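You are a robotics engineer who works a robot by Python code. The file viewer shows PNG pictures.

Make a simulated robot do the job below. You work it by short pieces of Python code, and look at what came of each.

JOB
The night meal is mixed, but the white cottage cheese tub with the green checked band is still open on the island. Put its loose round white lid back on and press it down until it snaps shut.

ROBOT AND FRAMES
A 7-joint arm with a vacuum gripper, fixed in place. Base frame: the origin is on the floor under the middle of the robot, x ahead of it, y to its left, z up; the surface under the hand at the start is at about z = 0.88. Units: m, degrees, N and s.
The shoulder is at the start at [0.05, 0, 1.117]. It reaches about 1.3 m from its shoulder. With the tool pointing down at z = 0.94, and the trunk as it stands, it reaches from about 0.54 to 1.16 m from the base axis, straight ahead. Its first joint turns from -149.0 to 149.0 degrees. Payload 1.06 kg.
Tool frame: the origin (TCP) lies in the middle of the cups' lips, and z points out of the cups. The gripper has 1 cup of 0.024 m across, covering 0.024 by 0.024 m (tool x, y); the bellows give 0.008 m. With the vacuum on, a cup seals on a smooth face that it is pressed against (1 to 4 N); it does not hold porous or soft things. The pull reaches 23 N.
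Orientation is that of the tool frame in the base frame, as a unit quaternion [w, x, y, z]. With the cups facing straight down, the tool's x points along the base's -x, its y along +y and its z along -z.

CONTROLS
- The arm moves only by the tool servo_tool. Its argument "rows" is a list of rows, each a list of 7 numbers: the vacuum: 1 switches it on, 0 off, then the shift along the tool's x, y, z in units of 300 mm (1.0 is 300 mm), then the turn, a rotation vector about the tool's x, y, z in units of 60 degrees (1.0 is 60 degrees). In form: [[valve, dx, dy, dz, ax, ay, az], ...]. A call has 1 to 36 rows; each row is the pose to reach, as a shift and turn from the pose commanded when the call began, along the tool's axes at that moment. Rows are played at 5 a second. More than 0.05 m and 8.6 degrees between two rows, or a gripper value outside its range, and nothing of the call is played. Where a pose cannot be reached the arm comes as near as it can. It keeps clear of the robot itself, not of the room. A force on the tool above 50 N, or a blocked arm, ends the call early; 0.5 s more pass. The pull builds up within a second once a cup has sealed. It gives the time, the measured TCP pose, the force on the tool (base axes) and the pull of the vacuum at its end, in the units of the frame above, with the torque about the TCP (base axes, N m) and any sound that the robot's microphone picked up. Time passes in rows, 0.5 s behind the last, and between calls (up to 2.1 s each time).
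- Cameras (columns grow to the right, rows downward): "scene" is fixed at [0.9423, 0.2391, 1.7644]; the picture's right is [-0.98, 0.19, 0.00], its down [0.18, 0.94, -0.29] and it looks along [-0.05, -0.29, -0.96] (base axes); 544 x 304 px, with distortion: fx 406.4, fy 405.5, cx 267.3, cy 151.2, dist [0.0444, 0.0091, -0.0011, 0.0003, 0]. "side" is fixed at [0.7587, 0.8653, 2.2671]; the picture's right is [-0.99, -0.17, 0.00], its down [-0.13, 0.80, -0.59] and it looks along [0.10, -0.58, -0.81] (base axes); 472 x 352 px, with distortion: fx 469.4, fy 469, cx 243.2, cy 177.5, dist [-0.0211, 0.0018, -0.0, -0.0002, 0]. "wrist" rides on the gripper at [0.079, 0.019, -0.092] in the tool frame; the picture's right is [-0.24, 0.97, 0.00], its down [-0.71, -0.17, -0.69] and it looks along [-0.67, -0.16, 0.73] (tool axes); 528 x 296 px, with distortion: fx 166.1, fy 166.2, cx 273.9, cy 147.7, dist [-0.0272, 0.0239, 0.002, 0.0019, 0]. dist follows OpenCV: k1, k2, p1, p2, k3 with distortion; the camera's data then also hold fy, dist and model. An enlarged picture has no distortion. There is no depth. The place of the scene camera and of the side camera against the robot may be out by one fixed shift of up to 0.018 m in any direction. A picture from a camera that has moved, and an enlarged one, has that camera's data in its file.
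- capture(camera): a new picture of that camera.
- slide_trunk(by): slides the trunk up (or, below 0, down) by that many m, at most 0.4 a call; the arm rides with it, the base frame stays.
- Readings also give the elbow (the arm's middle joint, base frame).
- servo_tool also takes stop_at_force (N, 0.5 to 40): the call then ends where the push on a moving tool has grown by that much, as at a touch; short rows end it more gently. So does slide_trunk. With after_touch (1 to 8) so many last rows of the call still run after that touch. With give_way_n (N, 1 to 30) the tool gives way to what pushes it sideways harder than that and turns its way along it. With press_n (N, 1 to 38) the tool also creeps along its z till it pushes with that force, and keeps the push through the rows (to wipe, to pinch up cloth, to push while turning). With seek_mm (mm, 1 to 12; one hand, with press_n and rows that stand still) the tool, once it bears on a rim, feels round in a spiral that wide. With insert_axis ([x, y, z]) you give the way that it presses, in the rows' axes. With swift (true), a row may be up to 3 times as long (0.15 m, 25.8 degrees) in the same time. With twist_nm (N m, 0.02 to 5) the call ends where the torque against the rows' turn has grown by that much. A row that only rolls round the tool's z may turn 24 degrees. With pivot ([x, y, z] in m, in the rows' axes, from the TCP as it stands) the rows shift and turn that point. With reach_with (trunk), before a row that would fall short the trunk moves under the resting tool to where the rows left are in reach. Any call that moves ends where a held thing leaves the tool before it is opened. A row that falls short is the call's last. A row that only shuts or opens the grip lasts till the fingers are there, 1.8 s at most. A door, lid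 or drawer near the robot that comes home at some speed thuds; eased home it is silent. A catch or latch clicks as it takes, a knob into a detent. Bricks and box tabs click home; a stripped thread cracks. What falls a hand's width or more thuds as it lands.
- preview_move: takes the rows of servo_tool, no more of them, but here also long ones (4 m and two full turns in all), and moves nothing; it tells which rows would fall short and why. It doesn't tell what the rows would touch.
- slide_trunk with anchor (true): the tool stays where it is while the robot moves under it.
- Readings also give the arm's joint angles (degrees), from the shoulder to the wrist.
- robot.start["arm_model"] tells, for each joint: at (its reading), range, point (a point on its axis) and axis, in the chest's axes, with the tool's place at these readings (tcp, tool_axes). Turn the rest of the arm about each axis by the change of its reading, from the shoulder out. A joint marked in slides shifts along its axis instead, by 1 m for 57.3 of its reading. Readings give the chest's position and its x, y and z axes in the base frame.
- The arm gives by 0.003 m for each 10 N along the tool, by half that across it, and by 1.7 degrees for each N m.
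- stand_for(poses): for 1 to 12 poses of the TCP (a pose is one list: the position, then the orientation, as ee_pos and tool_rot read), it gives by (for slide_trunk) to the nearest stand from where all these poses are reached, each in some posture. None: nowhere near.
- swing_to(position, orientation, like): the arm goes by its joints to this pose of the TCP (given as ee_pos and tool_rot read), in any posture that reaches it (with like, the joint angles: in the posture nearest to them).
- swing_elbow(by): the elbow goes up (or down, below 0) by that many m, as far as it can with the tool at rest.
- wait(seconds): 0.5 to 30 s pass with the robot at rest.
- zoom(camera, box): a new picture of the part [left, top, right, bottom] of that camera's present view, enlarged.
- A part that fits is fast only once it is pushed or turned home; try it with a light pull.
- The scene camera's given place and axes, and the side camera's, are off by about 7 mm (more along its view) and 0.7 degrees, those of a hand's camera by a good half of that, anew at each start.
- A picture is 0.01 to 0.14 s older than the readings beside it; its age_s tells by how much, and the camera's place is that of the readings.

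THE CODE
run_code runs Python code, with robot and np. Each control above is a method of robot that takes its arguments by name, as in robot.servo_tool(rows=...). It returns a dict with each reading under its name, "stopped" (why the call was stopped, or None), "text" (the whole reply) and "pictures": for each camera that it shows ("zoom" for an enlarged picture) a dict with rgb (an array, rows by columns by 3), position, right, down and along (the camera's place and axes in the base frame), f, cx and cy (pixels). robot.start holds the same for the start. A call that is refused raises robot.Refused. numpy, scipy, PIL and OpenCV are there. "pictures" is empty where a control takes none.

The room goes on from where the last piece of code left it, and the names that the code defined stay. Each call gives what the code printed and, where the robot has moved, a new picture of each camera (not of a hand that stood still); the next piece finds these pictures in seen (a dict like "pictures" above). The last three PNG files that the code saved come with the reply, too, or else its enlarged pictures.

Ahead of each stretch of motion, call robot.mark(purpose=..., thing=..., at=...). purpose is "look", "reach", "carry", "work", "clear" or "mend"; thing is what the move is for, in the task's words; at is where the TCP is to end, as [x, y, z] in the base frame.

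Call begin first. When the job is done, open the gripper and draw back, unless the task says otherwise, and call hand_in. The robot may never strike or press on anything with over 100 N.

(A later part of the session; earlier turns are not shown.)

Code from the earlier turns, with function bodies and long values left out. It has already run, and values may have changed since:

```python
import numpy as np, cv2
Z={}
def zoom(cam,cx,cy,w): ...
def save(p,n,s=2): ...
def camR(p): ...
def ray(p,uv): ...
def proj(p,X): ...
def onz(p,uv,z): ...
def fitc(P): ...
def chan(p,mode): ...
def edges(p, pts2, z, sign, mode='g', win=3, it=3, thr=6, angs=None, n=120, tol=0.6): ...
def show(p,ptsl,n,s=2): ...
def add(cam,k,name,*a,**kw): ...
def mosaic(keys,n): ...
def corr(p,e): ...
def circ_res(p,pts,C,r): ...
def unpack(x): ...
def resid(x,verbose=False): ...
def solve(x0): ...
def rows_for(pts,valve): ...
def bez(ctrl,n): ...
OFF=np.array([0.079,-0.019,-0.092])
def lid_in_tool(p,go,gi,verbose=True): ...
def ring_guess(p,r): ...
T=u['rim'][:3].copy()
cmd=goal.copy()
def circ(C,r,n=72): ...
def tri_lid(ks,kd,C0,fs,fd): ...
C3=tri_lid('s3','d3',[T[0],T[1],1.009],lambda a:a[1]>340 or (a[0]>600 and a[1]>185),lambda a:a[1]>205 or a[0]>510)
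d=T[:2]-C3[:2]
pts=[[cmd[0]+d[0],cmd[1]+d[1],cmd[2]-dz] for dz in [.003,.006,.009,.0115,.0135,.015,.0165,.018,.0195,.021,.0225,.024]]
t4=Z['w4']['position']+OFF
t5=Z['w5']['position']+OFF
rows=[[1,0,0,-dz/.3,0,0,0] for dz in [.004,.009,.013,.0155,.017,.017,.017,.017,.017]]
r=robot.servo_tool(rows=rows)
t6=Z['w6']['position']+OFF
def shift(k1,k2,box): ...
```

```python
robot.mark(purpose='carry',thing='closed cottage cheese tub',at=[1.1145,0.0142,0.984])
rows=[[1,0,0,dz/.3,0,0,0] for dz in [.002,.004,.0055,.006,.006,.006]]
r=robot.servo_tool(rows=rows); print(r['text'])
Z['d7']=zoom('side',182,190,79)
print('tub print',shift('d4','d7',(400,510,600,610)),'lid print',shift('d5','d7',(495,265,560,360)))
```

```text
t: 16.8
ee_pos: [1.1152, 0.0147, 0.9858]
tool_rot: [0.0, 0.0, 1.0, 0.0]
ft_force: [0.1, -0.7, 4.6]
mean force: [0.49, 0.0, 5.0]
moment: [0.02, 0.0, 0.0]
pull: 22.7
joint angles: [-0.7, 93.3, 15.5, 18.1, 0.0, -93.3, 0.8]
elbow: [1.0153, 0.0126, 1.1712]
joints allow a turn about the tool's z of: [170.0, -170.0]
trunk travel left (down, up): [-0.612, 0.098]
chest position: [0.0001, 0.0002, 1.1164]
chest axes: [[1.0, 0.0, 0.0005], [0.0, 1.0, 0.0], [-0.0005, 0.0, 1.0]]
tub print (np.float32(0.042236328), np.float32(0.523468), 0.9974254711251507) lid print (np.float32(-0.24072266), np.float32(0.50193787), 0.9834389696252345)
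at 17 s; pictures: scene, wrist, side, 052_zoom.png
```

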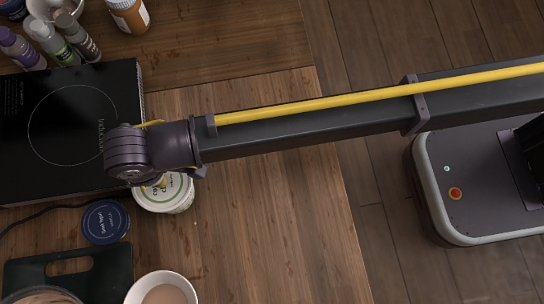

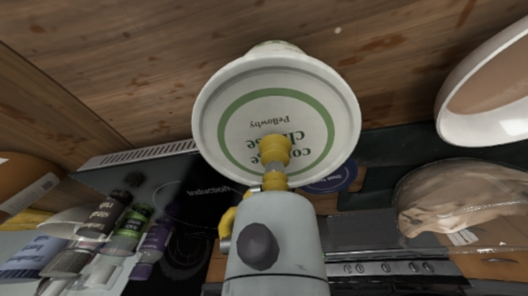

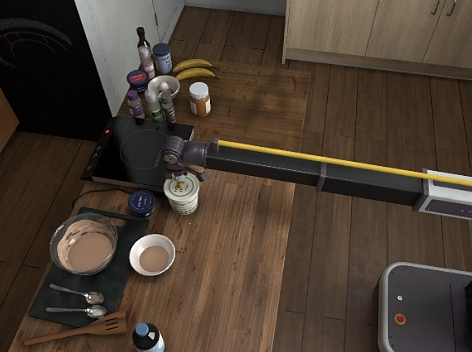

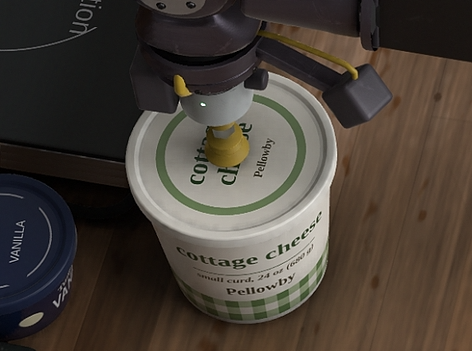

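```python
cmd=np.array([1.1145,0.0142,0.983]); goal=np.array([1.0,-0.01,1.14])
robot.mark(purpose='clear',thing='closed cottage cheese tub',at=[float(a) for a in goal])
r=robot.servo_tool(rows=[[0,0,0,0,0,0,0]]); print(r['pull'],r['ft_force'])
if r['pull']>1:
    r=robot.wait(seconds=0.5); print(r['pull'])
if r['pull']<=1:
    pts=bez([cmd,cmd+[0,0,0.07],cmd+[0,0,0.12],goal],11)
    r=robot.servo_tool(rows=rows_for(pts,0)); print(r['text'])
    Z['s8']=zoom('scene',164,184,120); Z['d8']=zoom('side',182,190,79); Z['w8']=zoom('wrist',290,115,170)
    for k in ['s8','d8','w8']: save(Z[k],k)
    C8=tri_lid('s8','d8',[T[0],T[1],0.9905],None,None)
    print('tub print',shift('d3','d8',(400,510,600,610)),'lid print',shift('d5','d8',(495,265,560,360)))
```

```text
0.1 [1.9, 0.1, 5.1]
t: 20.4
ee_pos: [1.0, -0.0119, 1.1382]
tool_rot: [0.001, 0.0, 1.0, 0.0]
ft_force: [-0.5, -0.2, -0.4]
moment: [-0.06, 0.03, -0.02]
pull: 0.0
joint angles: [0.7, 102.7, 12.9, 15.4, 0.0, -102.7, -0.7]
elbow: [0.904, -0.0122, 1.3096]
joints allow a turn about the tool's z of: [170.0, -170.0]
trunk travel left (down, up): [-0.612, 0.098]
chest position: [0.0006, 0.0002, 1.1163]
chest axes: [[1.0, 0.0, 0.0], [0.0, 1.0, 0.0], [0.0, 0.0, 1.0]]
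s8 [1.1116 0.0146 0.0417] 120 0.07
s8 [1.1116 0.0146 0.0368] 120 0.07
d8 [1.1116 0.0144 0.0418] 120 0.08
d8 [1.1116 0.0144 0.0369] 120 0.09
level [1.1115 0.0147 0.9908] [-0.0002 -0.0002  0.0019] 0.05153810024205993
free [1.1115 0.0147 0.9908] [-0.0002 -0.0002  0.0019] [0.0538 0.0487] 0.05506126890821061
tub print (np.float32(0.48358154), np.float32(-0.027893066), 0.997608234449469) lid print (np.float32(-0.23077393), np.float32(0.47288513), 0.8579006658551519)
at 20 s; pictures: scene, wrist, side, s8.png, d8.png, w8.png
```

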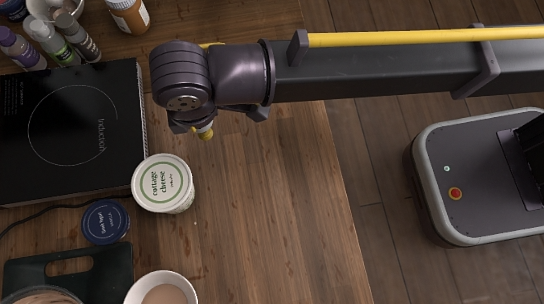

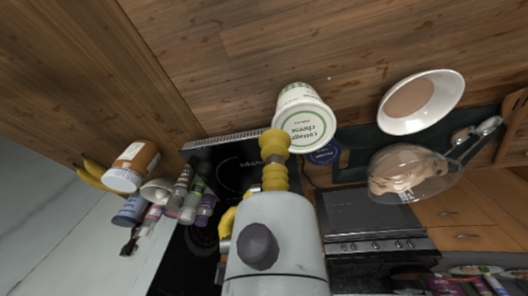

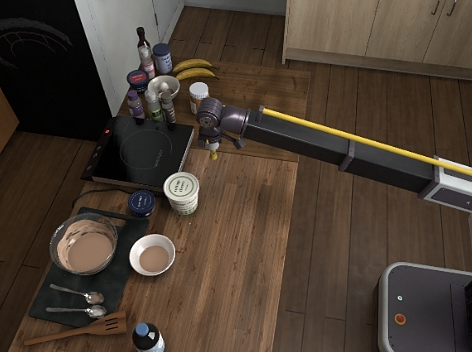

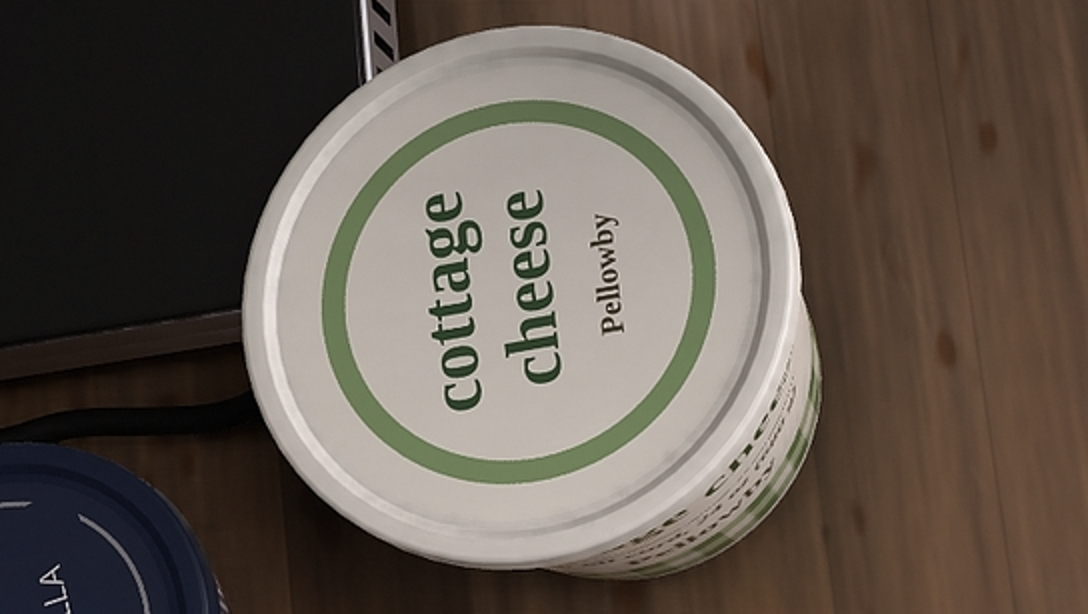

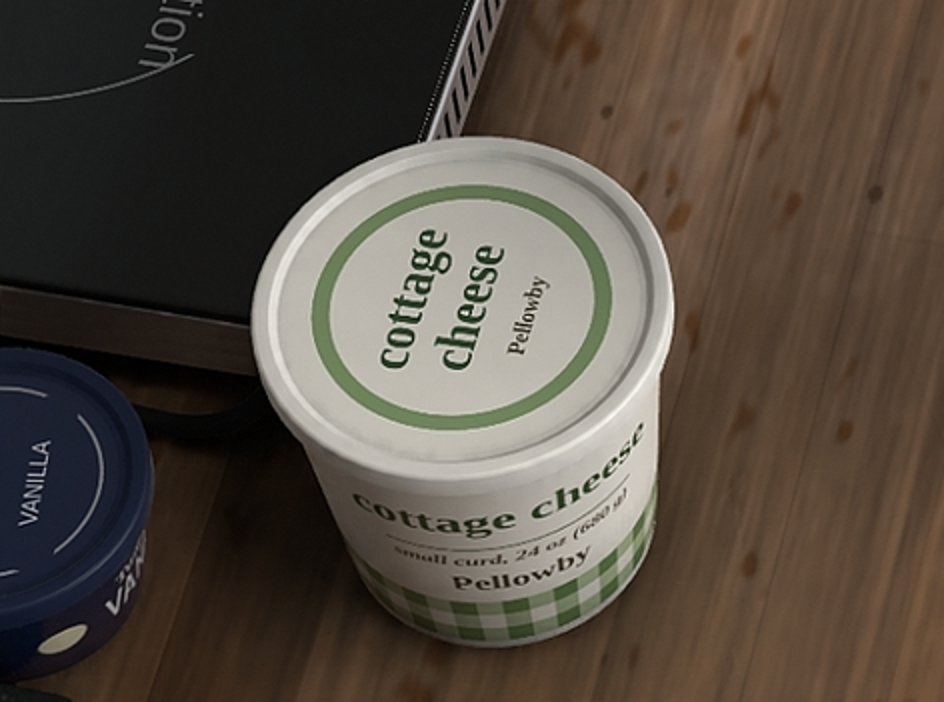

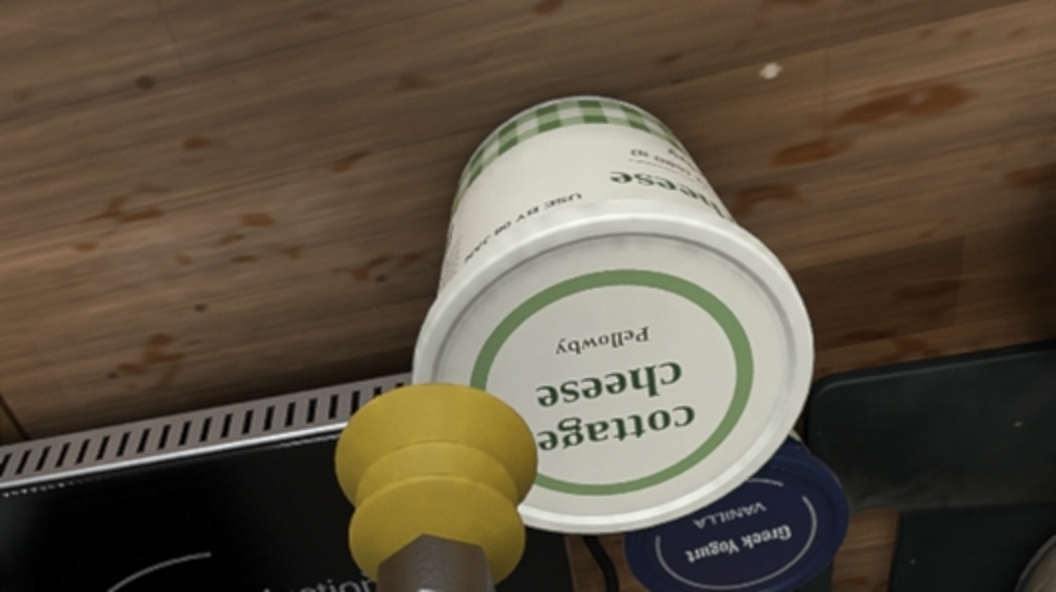

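Request:
hand_in()

```text
Handed in.
```

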